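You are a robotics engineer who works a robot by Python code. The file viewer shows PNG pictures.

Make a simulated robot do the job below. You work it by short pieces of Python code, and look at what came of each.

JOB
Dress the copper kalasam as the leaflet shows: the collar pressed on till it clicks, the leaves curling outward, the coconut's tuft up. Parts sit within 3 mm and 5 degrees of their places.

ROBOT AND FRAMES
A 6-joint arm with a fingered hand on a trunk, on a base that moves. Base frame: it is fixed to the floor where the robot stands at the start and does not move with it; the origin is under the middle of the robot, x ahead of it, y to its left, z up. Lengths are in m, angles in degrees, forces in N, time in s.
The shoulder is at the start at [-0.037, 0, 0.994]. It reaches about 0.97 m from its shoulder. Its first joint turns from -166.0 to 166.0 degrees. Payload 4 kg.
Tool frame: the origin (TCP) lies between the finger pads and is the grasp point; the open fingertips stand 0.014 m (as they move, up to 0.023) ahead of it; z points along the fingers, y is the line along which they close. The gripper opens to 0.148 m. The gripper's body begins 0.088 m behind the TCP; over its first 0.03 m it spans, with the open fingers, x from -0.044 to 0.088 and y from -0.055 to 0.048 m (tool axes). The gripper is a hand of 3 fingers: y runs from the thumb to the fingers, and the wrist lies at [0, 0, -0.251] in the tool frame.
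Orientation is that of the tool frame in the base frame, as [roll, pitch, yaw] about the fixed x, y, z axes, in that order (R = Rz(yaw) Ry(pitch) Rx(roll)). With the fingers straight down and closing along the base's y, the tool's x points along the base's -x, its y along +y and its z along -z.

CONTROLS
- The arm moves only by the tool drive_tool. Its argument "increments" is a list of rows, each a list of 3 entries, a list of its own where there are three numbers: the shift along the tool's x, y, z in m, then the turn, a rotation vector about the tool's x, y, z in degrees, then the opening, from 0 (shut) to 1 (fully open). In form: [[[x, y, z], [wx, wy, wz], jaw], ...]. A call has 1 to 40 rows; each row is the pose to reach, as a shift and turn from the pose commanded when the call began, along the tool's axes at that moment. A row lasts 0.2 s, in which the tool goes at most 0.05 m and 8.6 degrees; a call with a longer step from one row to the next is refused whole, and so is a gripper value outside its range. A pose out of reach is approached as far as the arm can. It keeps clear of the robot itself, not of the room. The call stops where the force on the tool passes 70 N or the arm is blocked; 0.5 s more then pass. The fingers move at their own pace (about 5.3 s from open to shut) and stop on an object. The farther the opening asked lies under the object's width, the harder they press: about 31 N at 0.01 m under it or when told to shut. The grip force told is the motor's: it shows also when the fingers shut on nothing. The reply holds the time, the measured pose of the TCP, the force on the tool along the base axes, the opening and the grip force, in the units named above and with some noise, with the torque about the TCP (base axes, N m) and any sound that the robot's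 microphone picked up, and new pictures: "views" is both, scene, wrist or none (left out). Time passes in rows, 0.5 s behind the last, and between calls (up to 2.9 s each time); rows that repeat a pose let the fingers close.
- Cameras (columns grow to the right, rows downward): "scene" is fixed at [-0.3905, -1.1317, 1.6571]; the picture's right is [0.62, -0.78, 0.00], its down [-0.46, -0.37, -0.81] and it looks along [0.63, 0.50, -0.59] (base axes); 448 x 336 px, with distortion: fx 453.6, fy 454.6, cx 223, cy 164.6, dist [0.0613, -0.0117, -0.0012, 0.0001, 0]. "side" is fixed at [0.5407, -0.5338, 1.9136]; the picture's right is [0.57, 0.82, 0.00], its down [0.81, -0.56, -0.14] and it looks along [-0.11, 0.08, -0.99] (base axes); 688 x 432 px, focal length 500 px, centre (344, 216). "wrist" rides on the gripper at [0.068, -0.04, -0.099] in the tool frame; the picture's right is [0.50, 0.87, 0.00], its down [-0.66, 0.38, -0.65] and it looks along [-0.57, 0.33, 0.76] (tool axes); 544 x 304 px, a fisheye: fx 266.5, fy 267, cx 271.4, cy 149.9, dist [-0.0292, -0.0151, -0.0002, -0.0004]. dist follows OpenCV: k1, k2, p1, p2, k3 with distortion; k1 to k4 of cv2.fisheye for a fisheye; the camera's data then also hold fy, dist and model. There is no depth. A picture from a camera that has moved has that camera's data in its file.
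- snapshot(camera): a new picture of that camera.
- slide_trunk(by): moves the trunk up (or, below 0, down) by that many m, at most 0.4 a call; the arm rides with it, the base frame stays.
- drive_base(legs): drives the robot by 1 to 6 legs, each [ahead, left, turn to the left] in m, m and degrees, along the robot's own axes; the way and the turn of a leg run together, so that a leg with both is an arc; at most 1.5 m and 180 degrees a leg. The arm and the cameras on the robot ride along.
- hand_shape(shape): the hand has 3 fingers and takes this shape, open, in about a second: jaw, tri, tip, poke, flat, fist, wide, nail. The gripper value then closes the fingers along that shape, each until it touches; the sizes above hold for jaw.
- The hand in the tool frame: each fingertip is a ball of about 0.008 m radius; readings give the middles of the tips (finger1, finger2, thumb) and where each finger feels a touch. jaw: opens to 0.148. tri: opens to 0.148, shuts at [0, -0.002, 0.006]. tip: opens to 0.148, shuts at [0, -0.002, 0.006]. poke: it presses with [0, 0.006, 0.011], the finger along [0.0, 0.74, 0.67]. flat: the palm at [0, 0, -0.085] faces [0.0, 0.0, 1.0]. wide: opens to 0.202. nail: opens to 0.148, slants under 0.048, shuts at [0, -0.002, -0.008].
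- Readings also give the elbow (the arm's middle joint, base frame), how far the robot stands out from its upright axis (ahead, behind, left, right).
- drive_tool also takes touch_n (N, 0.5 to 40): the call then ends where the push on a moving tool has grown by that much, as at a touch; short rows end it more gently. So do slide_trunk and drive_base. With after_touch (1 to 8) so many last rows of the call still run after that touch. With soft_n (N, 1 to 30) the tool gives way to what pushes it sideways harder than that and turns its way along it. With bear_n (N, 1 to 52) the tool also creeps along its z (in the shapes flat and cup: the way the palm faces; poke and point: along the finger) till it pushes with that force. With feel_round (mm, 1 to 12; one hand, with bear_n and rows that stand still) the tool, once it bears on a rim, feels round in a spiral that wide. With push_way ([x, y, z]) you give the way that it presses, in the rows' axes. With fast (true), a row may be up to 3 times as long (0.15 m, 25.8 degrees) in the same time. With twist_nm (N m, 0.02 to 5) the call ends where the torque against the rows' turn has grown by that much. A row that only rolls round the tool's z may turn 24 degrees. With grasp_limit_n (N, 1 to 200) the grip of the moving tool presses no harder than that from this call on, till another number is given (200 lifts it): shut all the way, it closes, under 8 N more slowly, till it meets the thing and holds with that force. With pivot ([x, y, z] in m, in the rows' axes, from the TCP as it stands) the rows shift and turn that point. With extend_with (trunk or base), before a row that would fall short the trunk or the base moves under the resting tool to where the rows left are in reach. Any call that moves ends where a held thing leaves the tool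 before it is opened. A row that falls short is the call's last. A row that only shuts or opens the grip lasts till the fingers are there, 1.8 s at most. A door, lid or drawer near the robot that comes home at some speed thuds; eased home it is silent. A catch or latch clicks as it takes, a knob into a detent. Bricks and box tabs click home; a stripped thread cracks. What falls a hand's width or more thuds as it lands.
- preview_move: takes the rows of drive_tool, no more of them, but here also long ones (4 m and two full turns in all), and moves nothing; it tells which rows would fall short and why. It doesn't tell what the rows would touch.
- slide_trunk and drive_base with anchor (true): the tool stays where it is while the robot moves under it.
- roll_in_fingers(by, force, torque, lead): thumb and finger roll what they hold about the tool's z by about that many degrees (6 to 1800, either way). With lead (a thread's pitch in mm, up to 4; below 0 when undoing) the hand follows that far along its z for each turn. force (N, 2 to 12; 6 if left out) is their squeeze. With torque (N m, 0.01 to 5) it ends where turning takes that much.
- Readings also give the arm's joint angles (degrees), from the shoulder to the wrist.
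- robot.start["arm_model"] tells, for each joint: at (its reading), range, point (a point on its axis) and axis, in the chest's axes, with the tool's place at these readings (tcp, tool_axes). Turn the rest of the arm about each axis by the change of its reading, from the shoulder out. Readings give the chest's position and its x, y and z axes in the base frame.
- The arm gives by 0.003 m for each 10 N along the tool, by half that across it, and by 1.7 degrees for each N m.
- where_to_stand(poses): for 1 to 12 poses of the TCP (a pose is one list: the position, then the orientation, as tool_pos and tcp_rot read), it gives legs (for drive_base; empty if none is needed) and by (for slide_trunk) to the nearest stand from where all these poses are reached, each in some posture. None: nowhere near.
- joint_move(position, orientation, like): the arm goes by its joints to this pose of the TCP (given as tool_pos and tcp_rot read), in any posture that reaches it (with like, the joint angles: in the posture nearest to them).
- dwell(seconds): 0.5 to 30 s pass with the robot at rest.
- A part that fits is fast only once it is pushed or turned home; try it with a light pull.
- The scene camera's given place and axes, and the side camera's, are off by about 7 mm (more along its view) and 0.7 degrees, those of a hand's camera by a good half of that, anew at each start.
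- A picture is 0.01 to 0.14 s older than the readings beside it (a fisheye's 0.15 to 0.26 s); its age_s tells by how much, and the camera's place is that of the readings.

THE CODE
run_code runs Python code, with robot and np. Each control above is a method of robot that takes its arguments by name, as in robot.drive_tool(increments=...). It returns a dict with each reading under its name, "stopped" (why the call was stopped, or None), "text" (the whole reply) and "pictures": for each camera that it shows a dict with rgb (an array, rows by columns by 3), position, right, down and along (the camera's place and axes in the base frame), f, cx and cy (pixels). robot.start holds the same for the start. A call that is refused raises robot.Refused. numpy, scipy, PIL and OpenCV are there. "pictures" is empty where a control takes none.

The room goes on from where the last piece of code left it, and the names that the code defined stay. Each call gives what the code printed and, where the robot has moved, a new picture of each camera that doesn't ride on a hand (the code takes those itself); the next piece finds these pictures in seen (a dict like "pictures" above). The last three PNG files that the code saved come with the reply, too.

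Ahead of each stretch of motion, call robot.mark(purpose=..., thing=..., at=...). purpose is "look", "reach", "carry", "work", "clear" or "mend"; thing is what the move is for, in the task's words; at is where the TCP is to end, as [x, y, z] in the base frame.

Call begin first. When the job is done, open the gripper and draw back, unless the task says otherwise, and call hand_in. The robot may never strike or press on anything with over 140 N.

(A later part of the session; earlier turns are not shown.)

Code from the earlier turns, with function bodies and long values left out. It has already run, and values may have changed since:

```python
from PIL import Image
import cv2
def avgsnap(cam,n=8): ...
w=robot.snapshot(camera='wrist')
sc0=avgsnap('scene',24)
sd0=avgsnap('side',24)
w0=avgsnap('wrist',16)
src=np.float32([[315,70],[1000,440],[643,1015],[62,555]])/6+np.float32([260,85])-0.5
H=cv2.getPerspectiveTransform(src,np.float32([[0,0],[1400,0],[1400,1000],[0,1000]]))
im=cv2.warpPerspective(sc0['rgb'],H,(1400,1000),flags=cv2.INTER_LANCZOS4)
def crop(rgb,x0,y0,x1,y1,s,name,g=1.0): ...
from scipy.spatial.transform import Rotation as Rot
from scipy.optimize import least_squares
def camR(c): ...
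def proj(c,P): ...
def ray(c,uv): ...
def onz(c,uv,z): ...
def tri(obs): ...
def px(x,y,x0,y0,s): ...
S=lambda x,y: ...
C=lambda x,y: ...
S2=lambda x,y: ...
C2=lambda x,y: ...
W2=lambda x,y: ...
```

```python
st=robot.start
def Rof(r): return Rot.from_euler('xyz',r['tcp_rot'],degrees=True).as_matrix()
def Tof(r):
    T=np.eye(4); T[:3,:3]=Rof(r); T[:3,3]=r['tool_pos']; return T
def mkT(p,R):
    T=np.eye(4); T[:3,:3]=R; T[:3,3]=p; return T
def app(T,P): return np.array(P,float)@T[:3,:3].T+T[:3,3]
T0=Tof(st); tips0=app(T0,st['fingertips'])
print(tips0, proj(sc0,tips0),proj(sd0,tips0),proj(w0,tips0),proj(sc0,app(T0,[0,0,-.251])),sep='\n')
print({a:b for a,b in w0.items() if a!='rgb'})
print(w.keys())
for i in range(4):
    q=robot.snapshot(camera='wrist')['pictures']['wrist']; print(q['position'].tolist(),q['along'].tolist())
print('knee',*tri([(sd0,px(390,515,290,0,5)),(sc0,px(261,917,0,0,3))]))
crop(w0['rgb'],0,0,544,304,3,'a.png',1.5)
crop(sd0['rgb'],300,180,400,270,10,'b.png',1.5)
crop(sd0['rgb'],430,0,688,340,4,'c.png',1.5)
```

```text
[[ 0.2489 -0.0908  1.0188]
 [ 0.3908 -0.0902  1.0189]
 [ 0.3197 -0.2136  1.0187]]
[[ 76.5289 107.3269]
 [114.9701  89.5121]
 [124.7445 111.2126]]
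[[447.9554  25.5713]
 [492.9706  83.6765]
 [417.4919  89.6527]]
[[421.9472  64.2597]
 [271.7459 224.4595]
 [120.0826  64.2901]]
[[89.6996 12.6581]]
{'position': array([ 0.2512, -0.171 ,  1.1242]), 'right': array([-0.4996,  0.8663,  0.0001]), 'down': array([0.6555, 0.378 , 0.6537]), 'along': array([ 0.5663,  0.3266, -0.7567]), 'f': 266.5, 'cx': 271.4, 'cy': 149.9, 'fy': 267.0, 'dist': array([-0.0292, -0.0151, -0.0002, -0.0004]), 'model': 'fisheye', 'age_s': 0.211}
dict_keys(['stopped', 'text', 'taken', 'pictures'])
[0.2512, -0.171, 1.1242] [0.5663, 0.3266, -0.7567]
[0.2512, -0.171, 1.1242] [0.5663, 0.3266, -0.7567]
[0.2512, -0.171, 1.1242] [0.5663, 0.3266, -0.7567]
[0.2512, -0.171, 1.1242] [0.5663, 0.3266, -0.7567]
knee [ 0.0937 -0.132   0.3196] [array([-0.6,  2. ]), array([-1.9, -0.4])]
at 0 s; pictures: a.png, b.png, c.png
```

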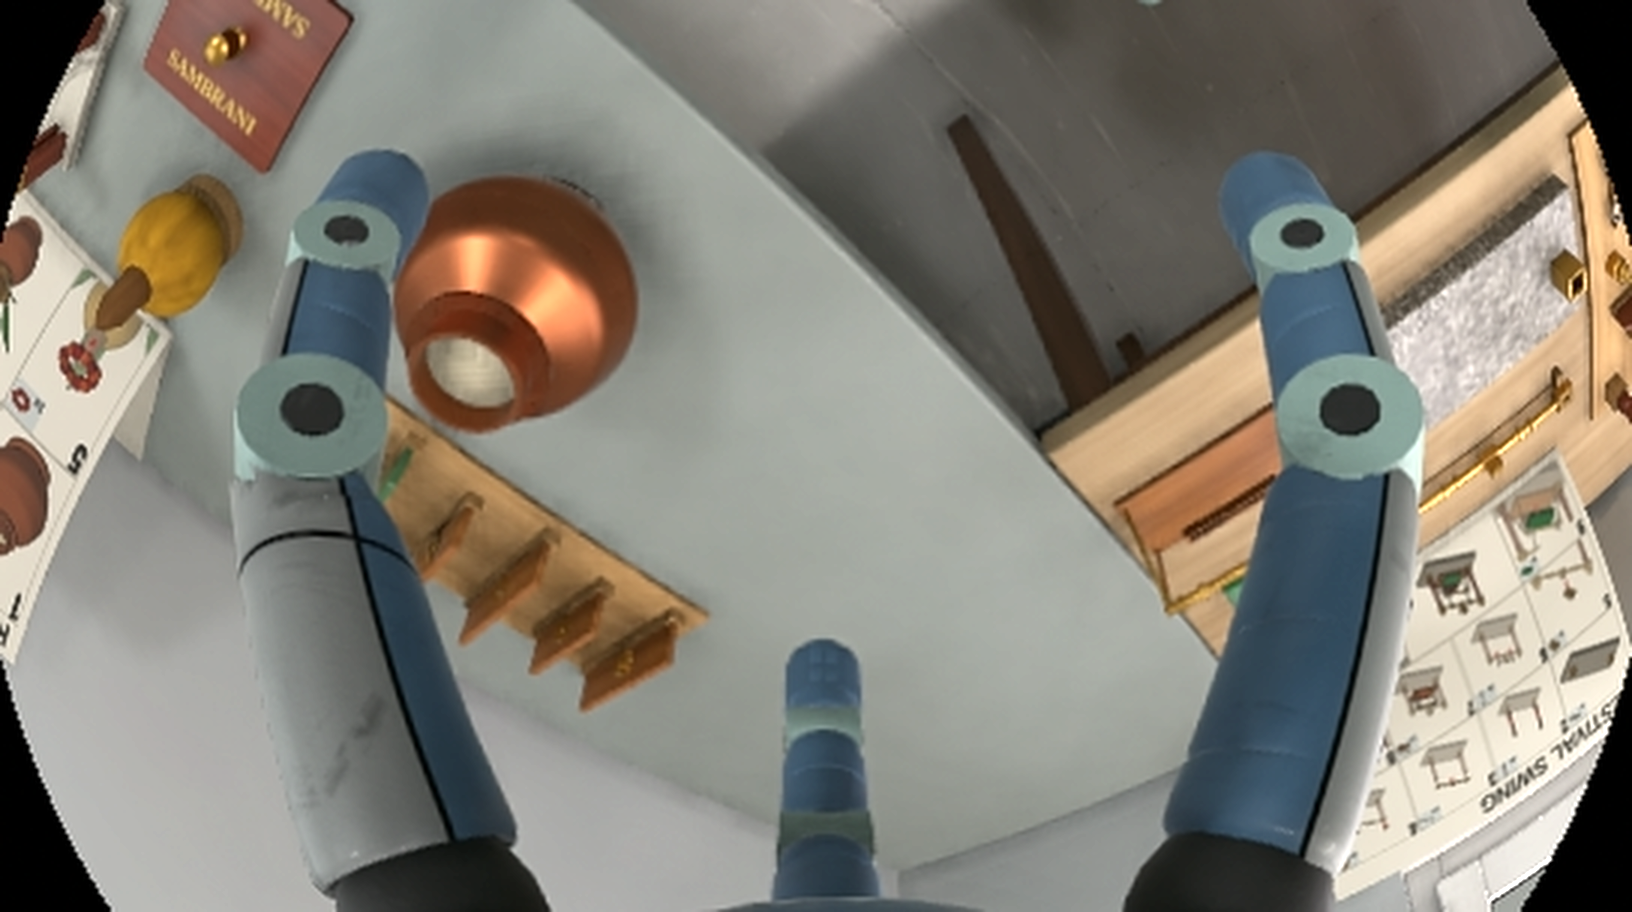

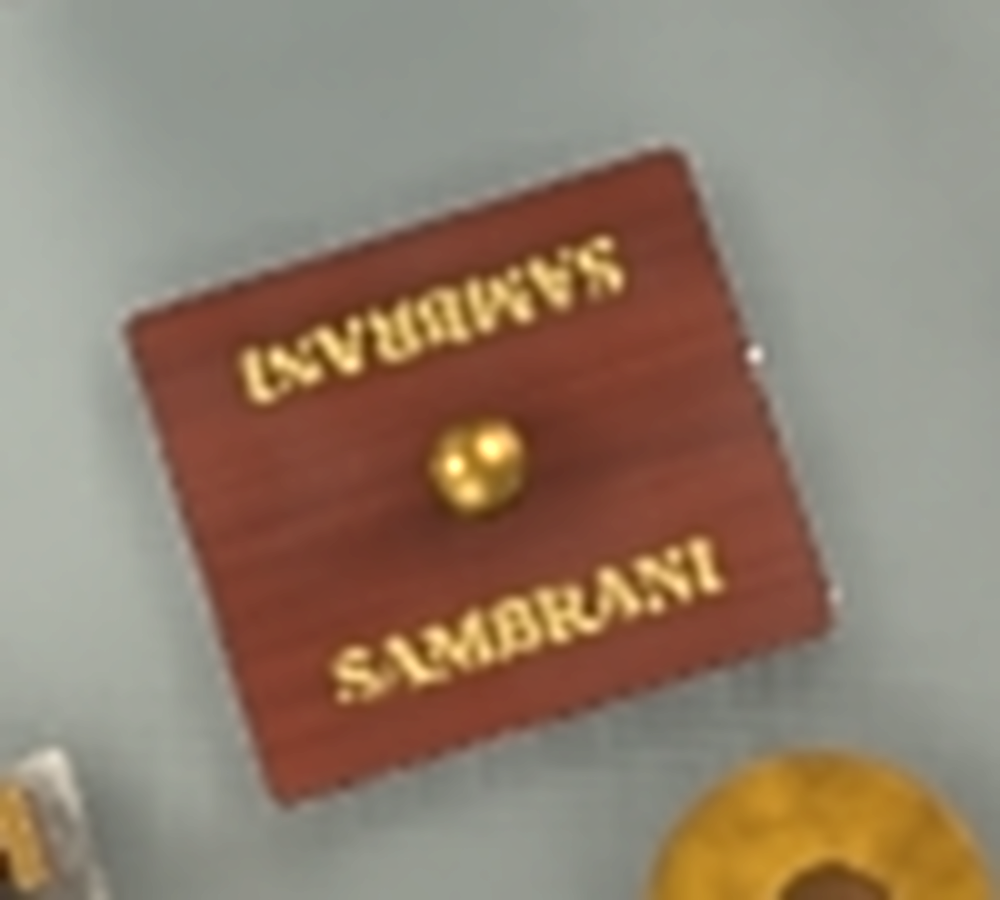

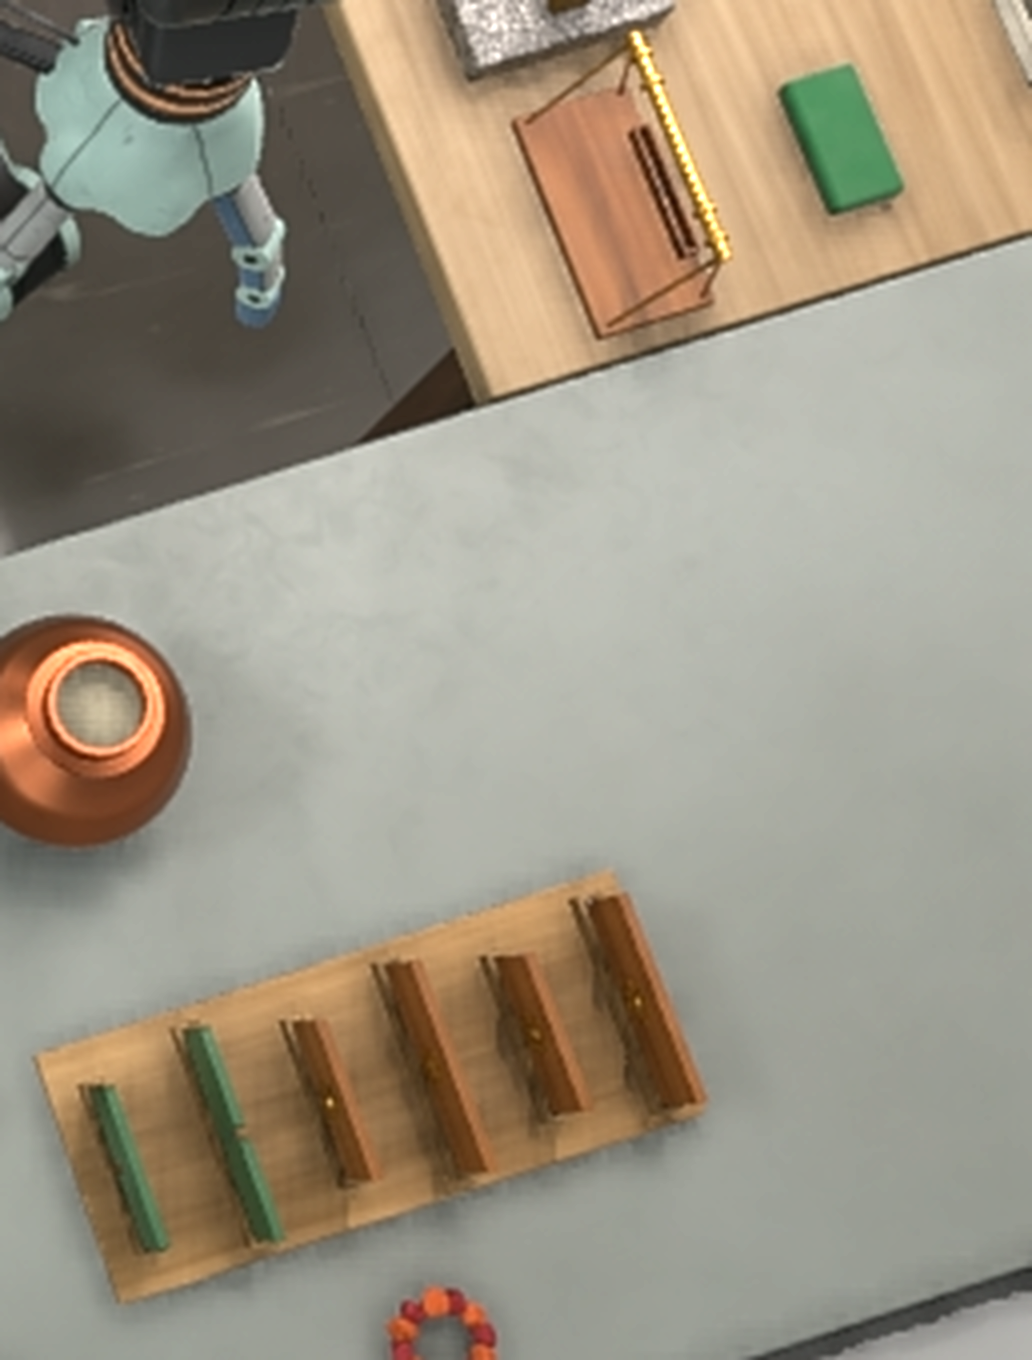

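```python
Tcam_nom=np.linalg.inv(T0)@mkT(w0['position'],camR(w0).T); print(Tcam_nom)
def adj(c,d):
    c2=dict(c); R=camR(c); R2=Rot.from_rotvec(d[3:6]).as_matrix()@R
    c2['position']=c['position']+R.T@d[:3]; c2['right'],c2['down'],c2['along']=R2; return c2
W3=lambda x,y:px(x,y,0,0,3); SL=lambda x,y:px(x,y,300,180,10); S4=lambda x,y:px(x,y,430,0,4)
pts={'lidA':dict(w=W3(265,172),s=SL(838,632),c=W3(665,579)),'lidB':dict(w=W3(354,18),s=SL(682,142),c=W3(569,620)),
'lidC':dict(w=W3(144,66),s=SL(283,810),c=W3(739,648)),'lidD':dict(s=SL(120,325),c=W3(642,692)),'knob':dict(w=W3(222,46),s=SL(478,467),c=W3(652,623)),
'bc':dict(w=W3(710,617),s=S4(611,869),c=C2(316,133)),'bc2':dict(s=S2(443,620),c=C2(768,520)),'bc3':dict(s=S2(551,929),c=C2(1072,400)),
'p6n':dict(w=W3(672,655),s=S4(622,895),c=C2(362,42)),'p6f':dict(w=W3(583,710),s=S4(699,1103)),
'p5n':dict(w=W3(595,618),s=S4(526,955),c=C2(465,94)),'p5f':dict(w=W3(532,673),s=S4(583,1109),c=C2(645,38)),
'p4n':dict(w=W3(543,572),s=S4(412,962),c=C2(510,162)),'p4f':dict(w=W3(461,644),s=S4(487,1170),c=C2(754,86)),
'wt':dict(w=W3(1050,462),s=S4(485,399),c=W3(303,432)),
'pot':dict(s=S2(524,180),c=C2(274,299),w=W2(870,528)),'coco':dict(s=S2(161,664),c=C2(932,632),w=W2(287,268)),'ctip':dict(s=S2(170,662),c=C2(936,436),w=W2(138,408)),
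'ring':dict(s=S2(954,978),c=C2(975,169)),'collar':dict(s=S(569,237),c=C(270,333)),'rk1':dict(s=S(281,283),c=C(412,566)),'rk2':dict(s=S(378,1070),c=C(1092,290)),
'tip1':dict(s=S(110,230),c=C(443,382)),'tip5':dict(s=S(305,930),c=C(988,80)),'s1':dict(s=S(228,352),c=C(503,553)),'s5':dict(s=S(413,997),c=C(1015,257)),
'knee':dict(s=px(390,515,290,0,5),c=px(261,917,0,0,3))}
known=[('w',tips0[0],W3(1268,200)),('w',tips0[1],W3(822,675)),('w',tips0[2],W3(378,198)),('s',tips0[1],S4(255,305)),('s',tips0[2],px(636,418,290,0,5)),('c',tips0[0],px(244,815,40,0,7)),('c',tips0[2],px(584,842,40,0,7))]
cams0={'w':w0,'s':sd0,'c':sc0}; names=list(pts)
P0=np.array([tri([(cams0[k],v) for k,v in pts[n].items()])[0] for n in names])
def res(x):
    cs={k:adj(cams0[k],x[6*i:6*i+6]) for i,k in enumerate('wsc')}; P=dict(zip(names,x[18:].reshape(-1,3))); r=[]
    for n in names:
        for k,uv in pts[n].items(): r+=list((proj(cs[k],P[n])[0]-uv)/(.7 if k=='w' else .4))
    for k,p,uv in known: r+=list((proj(cs[k],p)[0]-uv)/(1.5 if k=='w' else .5))
    r+=list(x[:3]/.004)+list(x[3:6]/.007)+list(x[6:9]/[.007,.007,.014])+list(x[9:12]/.012)+list(x[12:15]/[.007,.007,.014])+list(x[15:18]/.012)
    r+=[(P[a][2]-P[b][2])/.002 for a,b in [('bc','bc2'),('bc2','bc3'),('rk1','rk2'),('rk1','bc'),('lidA','lidD'),('lidB','lidC')]]
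    return np.array(r)
sol=least_squares(res,np.r_[np.zeros(18),P0.ravel()]); x=sol.x
print(sol.cost,x[:18].reshape(3,6))
PT=dict(zip(names,x[18:].reshape(-1,3)))
for n in names: print(n,PT[n])
dW,dS,dC=x[:6],x[6:12],x[12:18]
sd=adj(sd0,dS); sc=adj(sc0,dC)
for a,b in [((578,76),(115,340)),((718,196),(186,214)),((644,368),(362,228)),((462,359),(415,364)),((418,176),(261,442))]:
    p,e=tri([(sd,S(*a)),(sc,C(*b))]); d=p-PT['collar']; print(p,e,np.hypot(*d[:2]),np.degrees(np.arctan2(d[1],d[0])),d[2])
for uv in [(165,222),(350,165),(550,102),(687,62),(218,415),(687,318),(440,400),(345,20),(377,18),(410,3),(320,10)]: print(uv,onz(sd,uv,PT['rk1'][2]-.004))
```

```text
[[ 0.4996 -0.6555 -0.5663  0.069 ]
 [ 0.8663  0.378   0.3266 -0.0394]
 [-0.0001 -0.6537  0.7567 -0.0995]
 [ 0.      0.      0.      1.    ]]
55.028804230903674 [[-0.0011 -0.0008 -0.0028  0.0013  0.0021 -0.0003]
 [-0.0014  0.0048  0.0106  0.0036 -0.0017 -0.012 ]
 [ 0.0005 -0.0056  0.0171 -0.0165 -0.001  -0.0003]]
lidA [ 0.5177 -0.4068  0.7334]
lidB [ 0.4028 -0.3692  0.7325]
lidC [ 0.4767 -0.5362  0.7333]
lidD [ 0.3621 -0.502   0.7361]
knob [ 0.4388 -0.4534  0.7474]
bc [0.7408 0.0117 0.7337]
bc2 [ 0.6318 -0.3309  0.7339]
bc3 [ 0.7735 -0.3751  0.7337]
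p6n [ 0.7475 -0.0145  0.7816]
p6f [ 0.8619 -0.0546  0.7862]
p5n [ 0.7429 -0.0792  0.7788]
p5f [ 0.8274 -0.1092  0.7857]
p4n [ 0.7087 -0.1336  0.7804]
p4f [ 0.8226 -0.1735  0.7864]
wt [0.4712 0.1357 0.7299]
pot [ 0.4929 -0.2127  0.8588]
coco [ 0.5715 -0.4529  0.7745]
ctip [ 0.5704 -0.4546  0.858 ]
ring [ 0.898  -0.2375  0.7324]
collar [ 0.3049 -0.6502  0.7388]
rk1 [ 0.2604 -0.738   0.7337]
rk2 [ 0.4947 -0.8526  0.735 ]
tip1 [ 0.2435 -0.7534  0.8424]
tip5 [ 0.4528 -0.8191  0.8432]
s1 [ 0.2728 -0.7626  0.7463]
s5 [ 0.4825 -0.8284  0.7453]
knee [ 0.1163 -0.1414  0.3633]
[ 0.2638 -0.617   0.7482] [array([-0.1,  0.2]), array([-0.2, -0. ])] 0.0528329200574575 141.04035712008914 0.00947907221919042
[ 0.3237 -0.6011  0.7471] [array([ 0., -0.]), array([0., 0.])] 0.05259086240327893 68.99204473334741 0.008307563624480374
[ 0.3564 -0.6523  0.7469] [array([ 0.2, -0.5]), array([0.4, 0. ])] 0.05155423110968838 -2.398043008676132 0.008096503109430886
[ 0.3189 -0.6998  0.7461] [array([ 0.2, -0.5]), array([0.5, 0. ])] 0.051547266474029386 -74.2328519145727 0.007332099874571396
[ 0.2605 -0.679   0.7471] [array([-0.,  0.]), array([-0., -0.])] 0.05293452631324366 -147.00796303413378 0.008293572963769202
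(165, 222) [ 0.1796 -0.7984  0.7297]
(350, 165) [ 0.3203 -0.3615  0.7297]
(550, 102) [0.4748 0.1288 0.7297]
(687, 62) [0.59   0.4694 0.7297]
(218, 415) [ 0.6172 -0.9369  0.7297]
(687, 318) [1.0639 0.063  0.7297]
(440, 400) [ 0.88   -0.5105  0.7297]
(345, 20) [ 0.0105 -0.1564  0.7297]
(377, 18) [ 0.0525 -0.088   0.7297]
(410, 3) [0.0679 0.0033 0.7297]
(320, 10) [-0.0476 -0.1921  0.7297]
at 0 s; pictures: none, as the robot has not moved
```

```python
am=st['arm_model']; AT=np.array(am['at']); AP=np.array(am['point']); AX=np.array(am['axis']); RG=np.array(am['range'])
rv=lambda a,d:Rot.from_rotvec(np.array(a,float)/np.linalg.norm(a)*np.radians(d)).as_matrix()
Rx=lambda d:rv([1,0,0],d); Ry=lambda d:rv([0,1,0],d); Rz=lambda d:rv([0,0,1],d)
def fk(q,chest,upto=7):
    T=np.eye(4)
    for i in range(upto):
        if i==2: continue
        R=rv(AX[i],q[i]-AT[i]); T=T@mkT(AP[i]-R@AP[i],R)
    return chest@T@(mkT(am['tcp'],np.array(am['tool_axes']).T) if upto==7 else np.eye(4))
def chestof(r): return mkT(r['chest position'],np.array(r['chest axes']).T)
ch0=chestof(st); print(fk(AT,ch0)); Z=fk(np.zeros(7),np.eye(4)); print(Z)
el=app(fk(np.zeros(7),np.eye(4),3),AP[3])-AP[1]; wr=app(fk(np.zeros(7),np.eye(4),5),AP[5])-AP[1]-el; print(el,wr,fk(np.zeros(7),np.eye(4),4)[:3,:3]@AX[4])
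L1=np.linalg.norm(el); L2=np.linalg.norm(wr); a1=np.arctan2(el[0],el[2]); a2=np.arctan2(wr[0],wr[2])
def ik(T,chest):
    X=np.linalg.inv(chest)@T; w=app(X,[0,0,-.2507])-AP[1]
    q1=-np.degrees(np.arctan2(w[1],w[0])); h=np.hypot(w[0],w[1]); d=np.linalg.norm(w)
    c=np.clip((d*d-L1*L1-L2*L2)/(2*L1*L2),-1,1); e=np.arccos(c)
    th=np.arctan2(h,w[2])-np.arctan2(L2*np.sin(e),L1+L2*c)
    q2=np.degrees(th-a1); q4=np.degrees(e+a1-a2)
    M=(Rz(-q1)@Ry(q2+q4)).T@X[:3,:3]@Z[:3,:3].T
    b=np.degrees(np.arccos(np.clip(M[2,2],-1,1))); a=np.degrees(np.arctan2(M[1,2],M[0,2])); g=np.degrees(np.arctan2(M[2,1],-M[2,0]))
    return np.array([q1,q2,0,q4,a,b,g]),d
print(ik(T0,ch0),L1+L2)
TH=-17.7; U=np.array([np.cos(np.radians(TH)),np.sin(np.radians(TH)),0]); V=np.array([-U[1],U[0],0]); EZ=np.array([0,0,1.])
for n in ['pot','collar','s1','s5','coco','ring','wt']: print(n,PT[n]@U,PT[n]@V)
print(robot.where_to_stand(poses=[[0.898,-0.2375,0.745,180,0,180]])['text'])
```

```text
[[-1.0001 -0.0001  0.0001  0.3207]
 [-0.0001  1.      0.     -0.1308]
 [-0.0001  0.     -1.0001  1.0246]
 [ 0.      0.      0.      1.    ]]
[[ 0.0002 -1.      0.0001  0.03  ]
 [ 1.      0.0002  0.      0.    ]
 [-0.      0.0001  1.      0.9707]
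 [ 0.      0.      0.      1.    ]]
[0.038  0.     0.3744] [-0.0381  0.      0.3456] [0. 0. 1.]
(array([  24.354 ,   -9.5648,    0.    ,  110.5861,    5.0527,   68.5969, -115.7582]), np.float64(0.4730845509740314)) 0.7240197056261874
pot 0.5341841467778592 -0.05276824039182999
collar 0.48813620498954385 -0.5267098904811784
s1 0.49171699613502395 -0.6435759439800031
s5 0.7114810906028607 -0.642503506259936
coco 0.6821094478974299 -0.2577555335027286
ring 0.9276818432204752 0.04671151845495833
wt 0.40762800712743597 0.2724918172456599
legs: [[0.3, -0.225, 0.0]]
by: -0.1
at 0 s; pictures: scene, side
```

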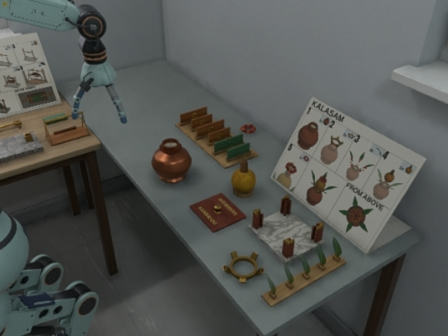

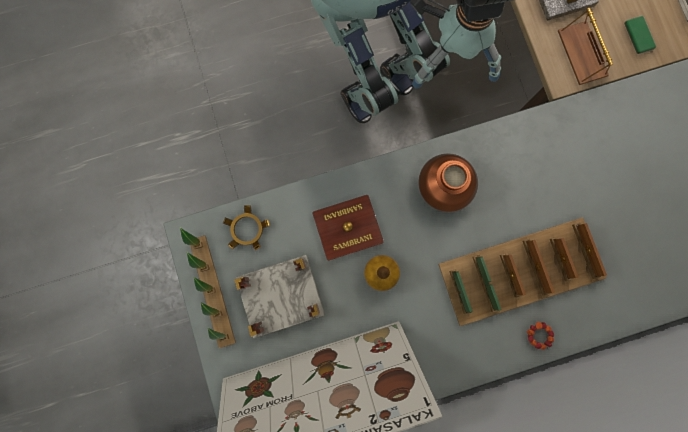

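```python
def chest_at(u,v,head,dz=0):
    B=mkT(u*U+v*V+dz*EZ,Rz(head)); return B@ch0
def grip(phi,side=1,single=-90,gz=.035,gx=.002,beta=8):
    # tool pose in leaf frame; side=+1: single finger on concave (+x) side; single = azimuth of that finger in tool frame; phi>0: hand comes from leaf +y
    n=np.array([1.,0,0])*side; z=-np.array([0,np.sin(np.radians(phi)),np.cos(np.radians(phi))])
    R=np.stack([n,np.cross(z,n),z],1)@Rz(-single)
    R=Ry(beta)@R
    p=np.array([gx,0,gz])-R[:,2]*.006-Ry(beta)@n*.003
    return mkT(p,R)
potc=PT['pot']
def pocket(az,tilt=35): return mkT(potc+Rz(az)@[.052,0,.006],Rz(az)@Ry(tilt))
def rack(i): return mkT(PT['s1']+(PT['s5']-PT['s1'])*i/4,Rz(TH+180))
for (u,v,dz) in [(.2,-.35,0),(.2,-.35,.12),(.15,-.3,.12),(.22,-.42,.12)]:
    ch=chest_at(u,v,TH,dz); sh=app(ch,AP[1]); azr=np.degrees(np.arctan2(*(sh-potc)[1::-1])); print('stand',u,v,dz,'az to robot',azr,np.linalg.norm((sh-potc)[:2]))
    for k in [0,72,108,144,160]:
        print(k,[ (phi,)+tuple(np.round(ik(pocket(azr+k)@mkT([0,0,.03],np.eye(3))@grip(phi),ch)[0][[1,3,4,5]]).astype(int).tolist()) for phi in [0,-20,-35,-50,-65]])
    for i in [0,4]:
        print('rack',i,[ (phi,)+tuple(np.round(ik(rack(i)@grip(phi),ch)[0][[1,3,4,5]]).astype(int).tolist()) for phi in [50,30,0,-30,-50]])
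```

```text
stand 0.2 -0.35 0 az to robot -159.04143355765962 0.4740549551248272
0 [(0, -17, 154, -135, 12), (-20, -7, 150, -95, 45), (-35, 4, 144, -84, 63), (-50, 16, 136, -76, 78), (-65, 27, 127, -70, 90)]
72 [(0, 13, 109, 45, 67), (-20, 4, 127, 66, 50), (-35, 0, 139, 94, 43), (-50, 0, 150, 129, 47), (-65, 7, 157, 158, 66)]
108 [(0, 33, 74, 28, 92), (-20, 24, 93, 43, 76), (-35, 19, 107, 59, 67), (-50, 16, 119, 78, 63), (-65, 17, 129, 99, 66)]
144 [(0, 56, 31, 14, 122), (-20, 44, 56, 29, 103), (-35, 38, 70, 40, 93), (-50, 35, 82, 53, 87), (-65, 34, 94, 68, 84)]
160 [(0, 66, 12, 7, 134), (-20, 55, 35, 24, 118), (-35, 48, 51, 35, 107), (-50, 44, 65, 47, 99), (-65, 42, 77, 59, 95)]
rack 0 [(50, 48, 85, 36, 88), (30, 35, 101, 35, 66), (0, 19, 122, 30, 29), (-30, 15, 136, -98, 17), (-50, 23, 139, -109, 45)]
rack 4 [(50, 74, 24, 47, 106), (30, 53, 58, 35, 79), (0, 37, 82, 14, 45), (-30, 33, 95, -46, 33), (-50, 38, 96, -75, 48)]
stand 0.2 -0.35 0.12 az to robot -159.04143355765962 0.4740549551248272
0 [(0, 11, 159, -172, 42), (-20, 19, 154, -125, 53), (-35, 27, 146, -101, 63), (-50, 36, 135, -85, 73), (-65, 45, 124, -74, 85)]
72 [(0, 26, 112, 51, 56), (-20, 21, 129, 83, 45), (-35, 21, 140, 115, 49), (-50, 26, 148, 140, 65), (-65, 37, 152, 159, 90)]
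108 [(0, 43, 77, 28, 81), (-20, 35, 96, 46, 66), (-35, 32, 108, 65, 60), (-50, 33, 118, 86, 61), (-65, 36, 126, 105, 70)]
144 [(0, 62, 39, 12, 109), (-20, 53, 59, 28, 93), (-35, 49, 71, 40, 85), (-50, 47, 82, 54, 80), (-65, 47, 91, 69, 80)]
160 [(0, 75, 12, 5, 125), (-20, 62, 40, 21, 107), (-35, 57, 53, 33, 98), (-50, 55, 64, 46, 93), (-65, 54, 73, 58, 90)]
rack 0 [(50, 62, 79, 38, 81), (30, 49, 98, 40, 56), (0, 35, 121, 55, 16), (-30, 36, 133, -136, 26), (-50, 45, 132, -120, 51)]
rack 4 [(50, 89, 12, 47, 103), (30, 65, 54, 37, 72), (0, 49, 81, 17, 34), (-30, 47, 92, -61, 27), (-50, 53, 91, -84, 46)]
stand 0.15 -0.3 0.12 az to robot -167.33927944130124 0.4869630778563923
0 [(0, 11, 156, -174, 41), (-20, 17, 152, -125, 51), (-35, 26, 144, -102, 62), (-50, 35, 134, -86, 73), (-65, 44, 122, -75, 84)]
72 [(0, 27, 110, 52, 58), (-20, 22, 127, 84, 46), (-35, 21, 138, 115, 49), (-50, 26, 147, 141, 65), (-65, 36, 151, 160, 88)]
108 [(0, 44, 74, 30, 83), (-20, 36, 93, 48, 68), (-35, 33, 105, 66, 61), (-50, 33, 116, 87, 62), (-65, 37, 124, 106, 71)]
144 [(0, 66, 28, 14, 114), (-20, 55, 54, 29, 96), (-35, 50, 67, 42, 87), (-50, 48, 78, 56, 82), (-65, 48, 88, 70, 81)]
160 [(0, 74, 12, 7, 125), (-20, 66, 30, 23, 112), (-35, 60, 47, 35, 101), (-50, 57, 59, 47, 95), (-65, 56, 70, 60, 92)]
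rack 0 [(50, 71, 57, 38, 91), (30, 55, 81, 36, 64), (0, 40, 106, 36, 23), (-30, 39, 120, -122, 19), (-50, 46, 121, -117, 46)]
rack 4 [(50, 88, 12, 47, 104), (30, 84, 12, 35, 90), (0, 59, 59, 14, 46), (-30, 54, 75, -46, 31), (-50, 59, 75, -77, 45)]
stand 0.22 -0.42 0.12 az to robot -151.4243678285124 0.5066352740901795
0 [(0, 14, 153, -171, 39), (-20, 21, 149, -124, 51), (-35, 29, 141, -102, 62), (-50, 38, 131, -87, 73), (-65, 47, 119, -76, 85)]
72 [(0, 29, 106, 49, 56), (-20, 23, 124, 81, 43), (-35, 23, 135, 115, 45), (-50, 27, 144, 142, 61), (-65, 36, 148, 161, 84)]
108 [(0, 48, 68, 27, 85), (-20, 39, 89, 45, 67), (-35, 35, 102, 63, 59), (-50, 35, 113, 86, 59), (-65, 38, 121, 106, 67)]
144 [(0, 75, 12, 13, 122), (-20, 60, 44, 27, 99), (-35, 54, 60, 39, 88), (-50, 51, 73, 53, 81), (-65, 50, 84, 68, 79)]
160 [(0, 76, 12, 4, 125), (-20, 76, 12, 23, 120), (-35, 67, 35, 33, 105), (-50, 61, 51, 45, 96), (-65, 59, 64, 58, 91)]
rack 0 [(50, 56, 97, 41, 72), (30, 43, 113, 47, 48), (0, 32, 132, 86, 12), (-30, 35, 141, -133, 32), (-50, 45, 137, -112, 54)]
rack 4 [(50, 70, 53, 47, 86), (30, 56, 74, 41, 61), (0, 43, 94, 18, 26), (-30, 43, 101, -68, 28), (-50, 51, 97, -82, 50)]
at 0 s; pictures: none, as the robot has not moved
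```

```python
d=0.17*U-0.34*V-np.array([-0.0018,0.0028,0]); h=np.radians(TH)/2
leg=Rz(-TH/2)@d/(np.sin(h)/h); print(leg)
robot.mark(purpose='reach',thing='collar',at=[0.305,-0.650,0.745])
r=robot.drive_base(legs=[[float(leg[0]),float(leg[1]),TH]])
print(r['text'])
VIEWS={'w0':(w0,st)}
w1=avgsnap('wrist',12); VIEWS['w1']=(w1,r)
print(np.linalg.inv(Tof(r))@mkT(w1['position'],camR(w1).T))
crop(w1['rgb'],0,0,544,304,3,'a.png',1.5)
```

```text
[ 0.1183 -0.366   0.    ]
t: 3.9
tool_pos: [0.3238, -0.6082, 1.0243]
tcp_rot: [-179.9, 0.0, 162.1]
contact_force: [0.2, 0.1, -0.2]
wrist_torque: [0.05, 0.02, 0.02]
grip_width: 0.1477
grip_force: 0.0
shape: jaw
fingertips: [[0.0713, 0.0408, 0.0059], [-0.0706, 0.0414, 0.0058], [0.0005, -0.082, 0.006]]
joint angles: [24.2, -9.5, 0.0, 110.6, 5.0, 68.6, -115.6]
elbow: [0.0805, -0.3805, 1.3672]
trunk travel left (down, up): [-0.143, 0.174]
robot x, y, heading: [0.0599, -0.3823, -18.4]
stands out: [0.402, 0.316, 0.354, 0.26]
chest position: [-0.0029, -0.3651, 0.999]
chest axes: [[0.9323, -0.3024, -0.1985], [0.3085, 0.9512, -0.0002], [0.1889, -0.0611, 0.9801]]
[[ 0.5003 -0.6551 -0.5662  0.0702]
 [ 0.8658  0.3776  0.3282 -0.0387]
 [-0.0012 -0.6545  0.7561 -0.0986]
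 [ 0.      0.      0.      1.    ]]
at 4 s; pictures: scene, side, a.png
```

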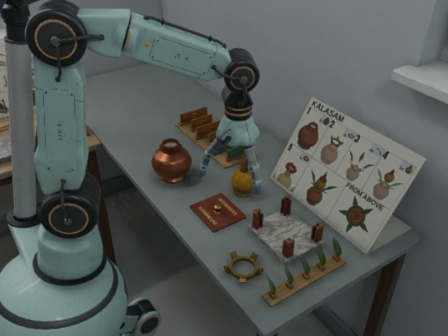

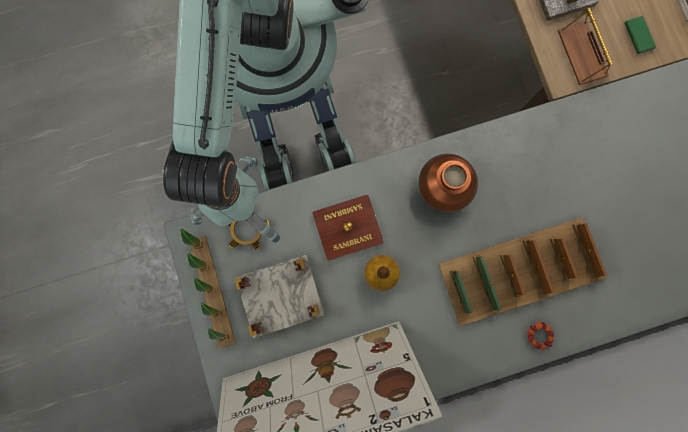

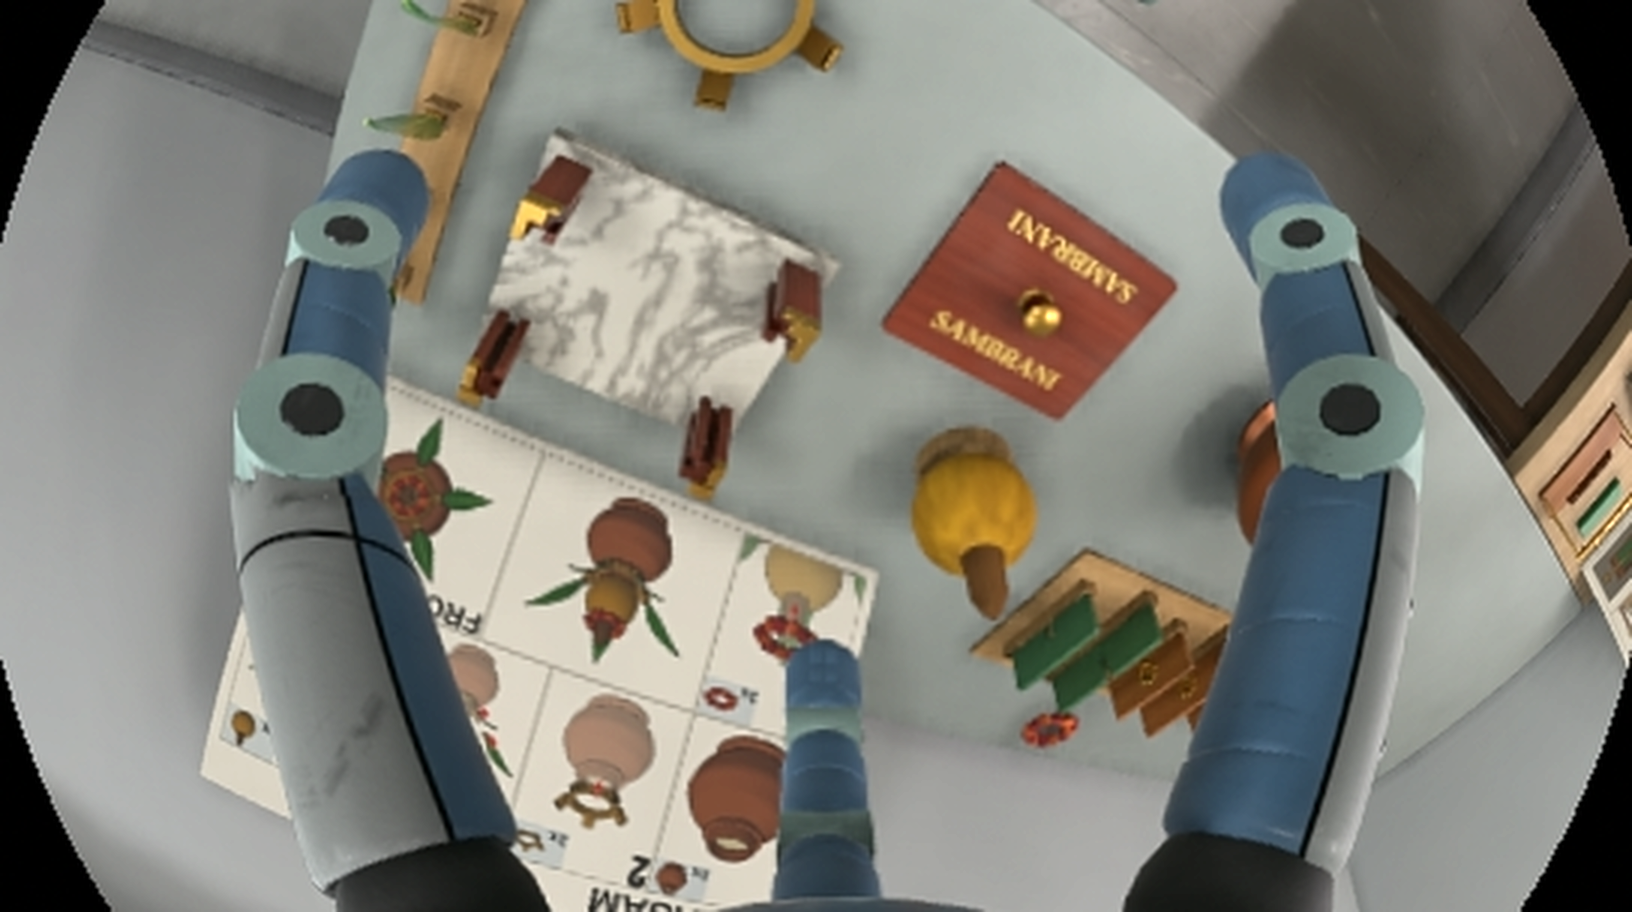

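```python
crop(w1['rgb'],120,140,300,300,6,None,1.4).rotate(200).save('a.png')
ch=chestof(r); sh=app(ch,AP[1]); azr=np.degrees(np.arctan2(*(sh-potc)[1::-1])); print(azr,np.linalg.norm((sh-potc)[:2]))
for single in [-90,30,150]:
    print('single',single)
    for i,k,phi in [(4,144,-35),(3,72,-35),(2,0,-35),(2,0,35),(1,-144,35),(0,-72,35),(0,-72,-35)]:
        a,d1=ik(rack(i)@grip(phi,1,single),ch); b,d2=ik(pocket(azr+k)@grip(phi,1,single),ch)
        print(i,k,phi,np.round(a),round(d1,3),np.round(b),round(d2,3))
```

```text
-160.95391157196957 0.4948756534305447
single -90
4 144 -35 [ 15.  37.   0.  90. -52.  38.  29.] 0.565 [ -15.   41.    0.   70.   41.   91. -163.] 0.634
3 72 -35 [ 17.  31.   0. 102. -60.  33.  37.] 0.512 [  -9.    5.    0.  137.  102.   41. -180.] 0.334
2 0 -35 [ 19.  26.   0. 113. -70.  29.  47.] 0.46 [-67.  10.   0. 140. -89.  61. 117.] 0.321
2 0 35 [ 46.  47.   0.  74.  37.  78. -66.] 0.62 [ -10.    4.    0.  140.   86.   48. -116.] 0.321
1 -144 35 [ 49.  42.   0.  85.  37.  75. -73.] 0.583 [-61.  46.   0.  70. -51.  97. 169.] 0.634
0 -72 35 [ 54.  39.   0.  94.  36.  73. -79.] 0.549 [ -68.   12.    0.  137. -104.   52.  176.] 0.334
0 -72 -35 [ 24.  18.   0. 133. -97.  24.  72.] 0.358 [-62.  44.   0.  73. -37. 105. 122.] 0.623
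single 30
4 144 -35 [ 15.  37.   0.  90. -52.  38. -91.] 0.565 [-15.  41.   0.  70.  41.  91.  77.] 0.634
3 72 -35 [ 17.  31.   0. 102. -60.  33. -83.] 0.512 [ -9.   5.   0. 137. 102.  41.  60.] 0.334
2 0 -35 [ 19.  26.   0. 113. -70.  29. -73.] 0.46 [-67.  10.   0. 140. -89.  61.  -3.] 0.321
2 0 35 [ 46.  47.   0.  74.  37.  78. 174.] 0.62 [-10.   4.   0. 140.  86.  48. 124.] 0.321
1 -144 35 [ 49.  42.   0.  85.  37.  75. 167.] 0.583 [-61.  46.   0.  70. -51.  97.  49.] 0.634
0 -72 35 [ 54.  39.   0.  94.  36.  73. 161.] 0.549 [ -68.   12.    0.  137. -104.   52.   56.] 0.334
0 -72 -35 [ 24.  18.   0. 133. -97.  24. -48.] 0.358 [-62.  44.   0.  73. -37. 105.   2.] 0.623
single 150
4 144 -35 [ 15.  37.   0.  90. -52.  38. 149.] 0.565 [-15.  41.   0.  70.  41.  91. -43.] 0.634
3 72 -35 [ 17.  31.   0. 102. -60.  33. 157.] 0.512 [ -9.   5.   0. 137. 102.  41. -60.] 0.334
2 0 -35 [ 19.  26.   0. 113. -70.  29. 167.] 0.46 [ -67.   10.    0.  140.  -89.   61. -123.] 0.321
2 0 35 [46. 47.  0. 74. 37. 78. 54.] 0.62 [-10.   4.   0. 140.  86.  48.   4.] 0.321
1 -144 35 [49. 42.  0. 85. 37. 75. 47.] 0.583 [-61.  46.   0.  70. -51.  97. -71.] 0.634
0 -72 35 [54. 39.  0. 94. 36. 73. 41.] 0.549 [ -68.   12.    0.  137. -103.   52.  -64.] 0.334
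0 -72 -35 [  24.   18.    0.  133.  -97.   24. -168.] 0.358 [ -62.   44.    0.   73.  -37.  105. -118.] 0.623
at 4 s; pictures: a.png
```

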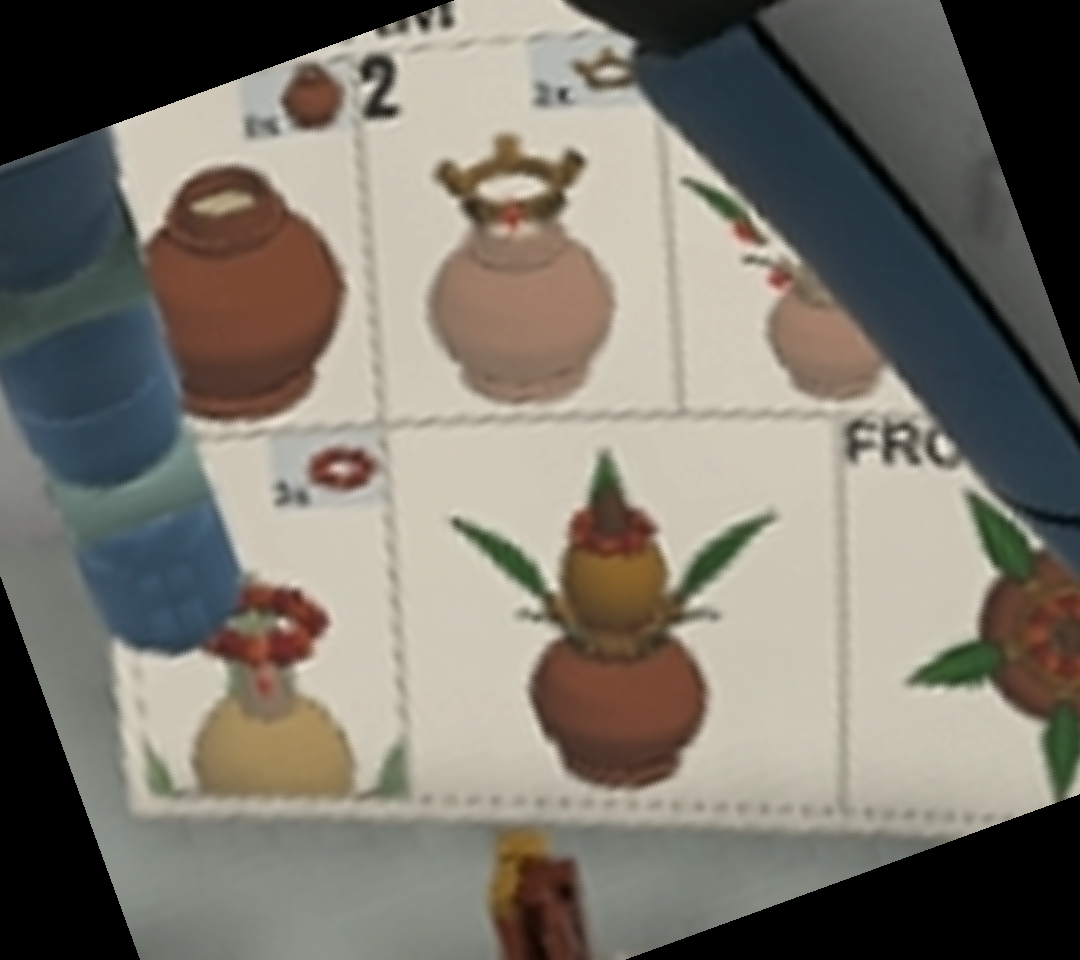

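```python
from scipy.spatial.transform import Slerp
from scipy.ndimage import gaussian_filter1d
inv=np.linalg.inv
Rc=np.array([[.5,.8660254,0],[-.6555,.3785,-.6535],[-.566,.3268,.7569]]); u_,s_,vt_=np.linalg.svd(Rc); Rc=u_@vt_
TCN=mkT([.0685,-.0395,-.0992],Rc.T)
def camT(c): return mkT(c['position'],camR(c).T)
def toolT(c): return camT(c)@inv(TCN)
def now(): return toolT(robot.snapshot(camera='wrist')['pictures']['wrist'])
def Tr(x,y=None,z=None): return mkT(x if y is None else [x,y,z],np.eye(3))
def rel(A,B):
    D=inv(A)@B; return D[:3,3],Rot.from_matrix(D[:3,:3]).as_rotvec(degrees=True)
JAW=[1.0]
def plan(Ts,jaws=None,v=.04,w=7.5,blend=1.0,acc=.5):
    # Ts: poses from the start on; smooth path with rounded corners and eased ends
    if jaws is None: jaws=[JAW[0]]*len(Ts)
    L=[0]
    for A,B in zip(Ts,Ts[1:]):
        p,a=rel(A,B); L.append(L[-1]+max(np.linalg.norm(p)/v,np.linalg.norm(a)/w,1e-3))
    L=np.array(L); s=np.linspace(0,L[-1],600)
    P=np.stack([np.interp(s,L,[T[k,3] for T in Ts]) for k in range(3)],1)
    Q=Slerp(L,Rot.from_matrix([T[:3,:3] for T in Ts]))(s).as_quat()
    for i in range(1,len(Q)):
        if Q[i]@Q[i-1]<0: Q[i]*=-1
    X=np.c_[P,Q]
    if len(Ts)>2 and blend>0:
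        Y=np.r_[2*X[0]-X[:0:-1],X,2*X[-1]-X[-2::-1]]; X=gaussian_filter1d(Y,blend*.5/(s[1]-s[0]),axis=0)[599:1199]
    n=1
    while True:
        stp=np.array([min(1,acc*(i+.7),acc*(n-i-.3)) for i in range(n)])
        if stp.sum()>=L[-1]: break
        n+=1
    ss=np.cumsum(stp)/stp.sum()*L[-1]
    out=[]
    for t in ss:
        y=np.array([np.interp(t,s,X[:,k]) for k in range(7)]); out.append((mkT(y[:3],Rot.from_quat(y[3:]).as_matrix()),float(np.interp(t,L,jaws))))
    return out
def rows(T,pl): return [[rel(T,B)[0].tolist(),rel(T,B)[1].tolist(),float(j)] for B,j in pl]
def brief(r):
    print(' | '.join(l for l in r['text'].split('\n') if not l.startswith(('elbow','trunk','robot x','stands','chest axes','shape'))))
LAST=[r]
def run(T,pl,**kw):
    r=robot.drive_tool(increments=rows(T,pl),**kw); JAW[0]=pl[-1][1]; LAST[0]=r; brief(r); return r
def go(Ts,jaw=None,v=.04,w=7.5,blend=1.0,**kw):
    T=now(); Ts=[T]+list(Ts)
    jaws=None if jaw is None else ([JAW[0]]+(list(jaw) if np.ndim(jaw) else [jaw]*(len(Ts)-1)))
    return run(T,plan(Ts,jaws,v,w,blend),**kw)
def view(name,n=10,g=1.5,fn='a.png'):
    c=avgsnap('wrist',n); VIEWS[name]=(c,LAST[0]); 
    if fn: crop(c['rgb'],0,0,544,304,3,fn,g)
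    return c
def down(az_thumb): return Rz(az_thumb+90)@np.diag([-1.,1,-1])
w1b=view('w1b',fn=None); print(toolT(w1),toolT(w1b),toolT(w0),sep='\n')
sd1=avgsnap('side'); sc1=avgsnap('scene')
p=PT['collar']+Rz(141)@[.0125,0,0]; p[2]=.82
robot.mark(purpose='reach',thing='collar',at=p.tolist())
r=go([mkT(p,down(141))],jaw=.9)
```

```text
[[-0.9517  0.307   0.0004  0.3226]
 [ 0.307   0.9517 -0.0002 -0.6068]
 [-0.0004 -0.0001 -1.      1.0238]
 [ 0.      0.      0.      1.    ]]
[[-0.9517  0.307   0.0004  0.3226]
 [ 0.307   0.9517 -0.0002 -0.6068]
 [-0.0004 -0.0001 -1.      1.0238]
 [ 0.      0.      0.      1.    ]]
[[-1.      0.0005  0.0002  0.3197]
 [ 0.0005  1.      0.0002 -0.1315]
 [-0.0002  0.0002 -1.      1.025 ]
 [ 0.      0.      0.      1.    ]]
t: 7.7 | tool_pos: [0.2968, -0.6442, 0.8207] | tcp_rot: [-179.9, -0.1, 50.9] | contact_force: [0.0, -1.0, -1.0] | wrist_torque: [0.01, 0.0, 0.0] | grip_width: 0.132 | grip_force: 0.0 | fingertips: [[0.0654, 0.0372, 0.0061], [-0.0654, 0.037, 0.0054], [0.0001, -0.0749, 0.0065]] | joint angles: [28.7, 8.8, 0.0, 126.8, 9.9, 34.8, -15.1] | joints allow a turn about the tool's z of: [180.0, -150.0] | chest position: [-0.0029, -0.3655, 0.999]
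at 8 s; pictures: scene, side
```

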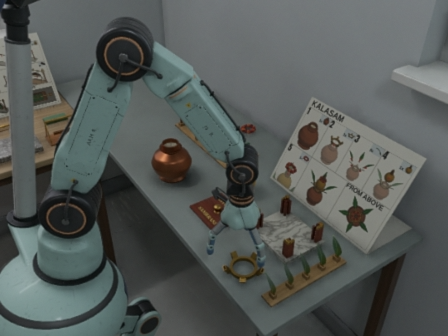

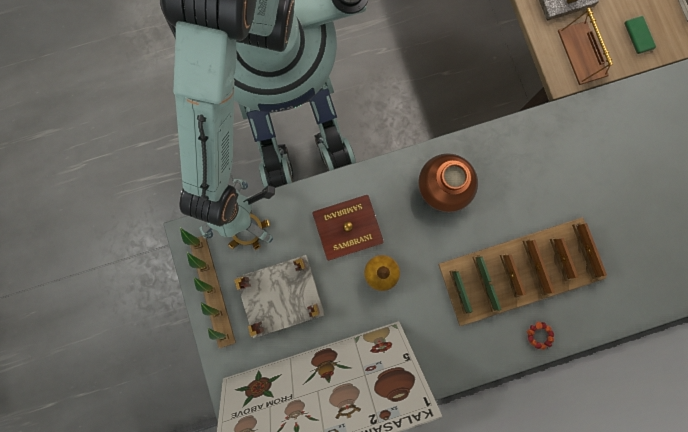

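```python
w2=view('w2',16); print(toolT(w2))
crop(w2['rgb'],180,0,380,150,7,'b.png',1.5)
```

```text
[[ 0.6327  0.7744  0.0023  0.2955]
 [ 0.7744 -0.6327  0.0017 -0.6447]
 [ 0.0027  0.0007 -1.      0.8207]
 [ 0.      0.      0.      1.    ]]
at 8 s; pictures: a.png, b.png
```

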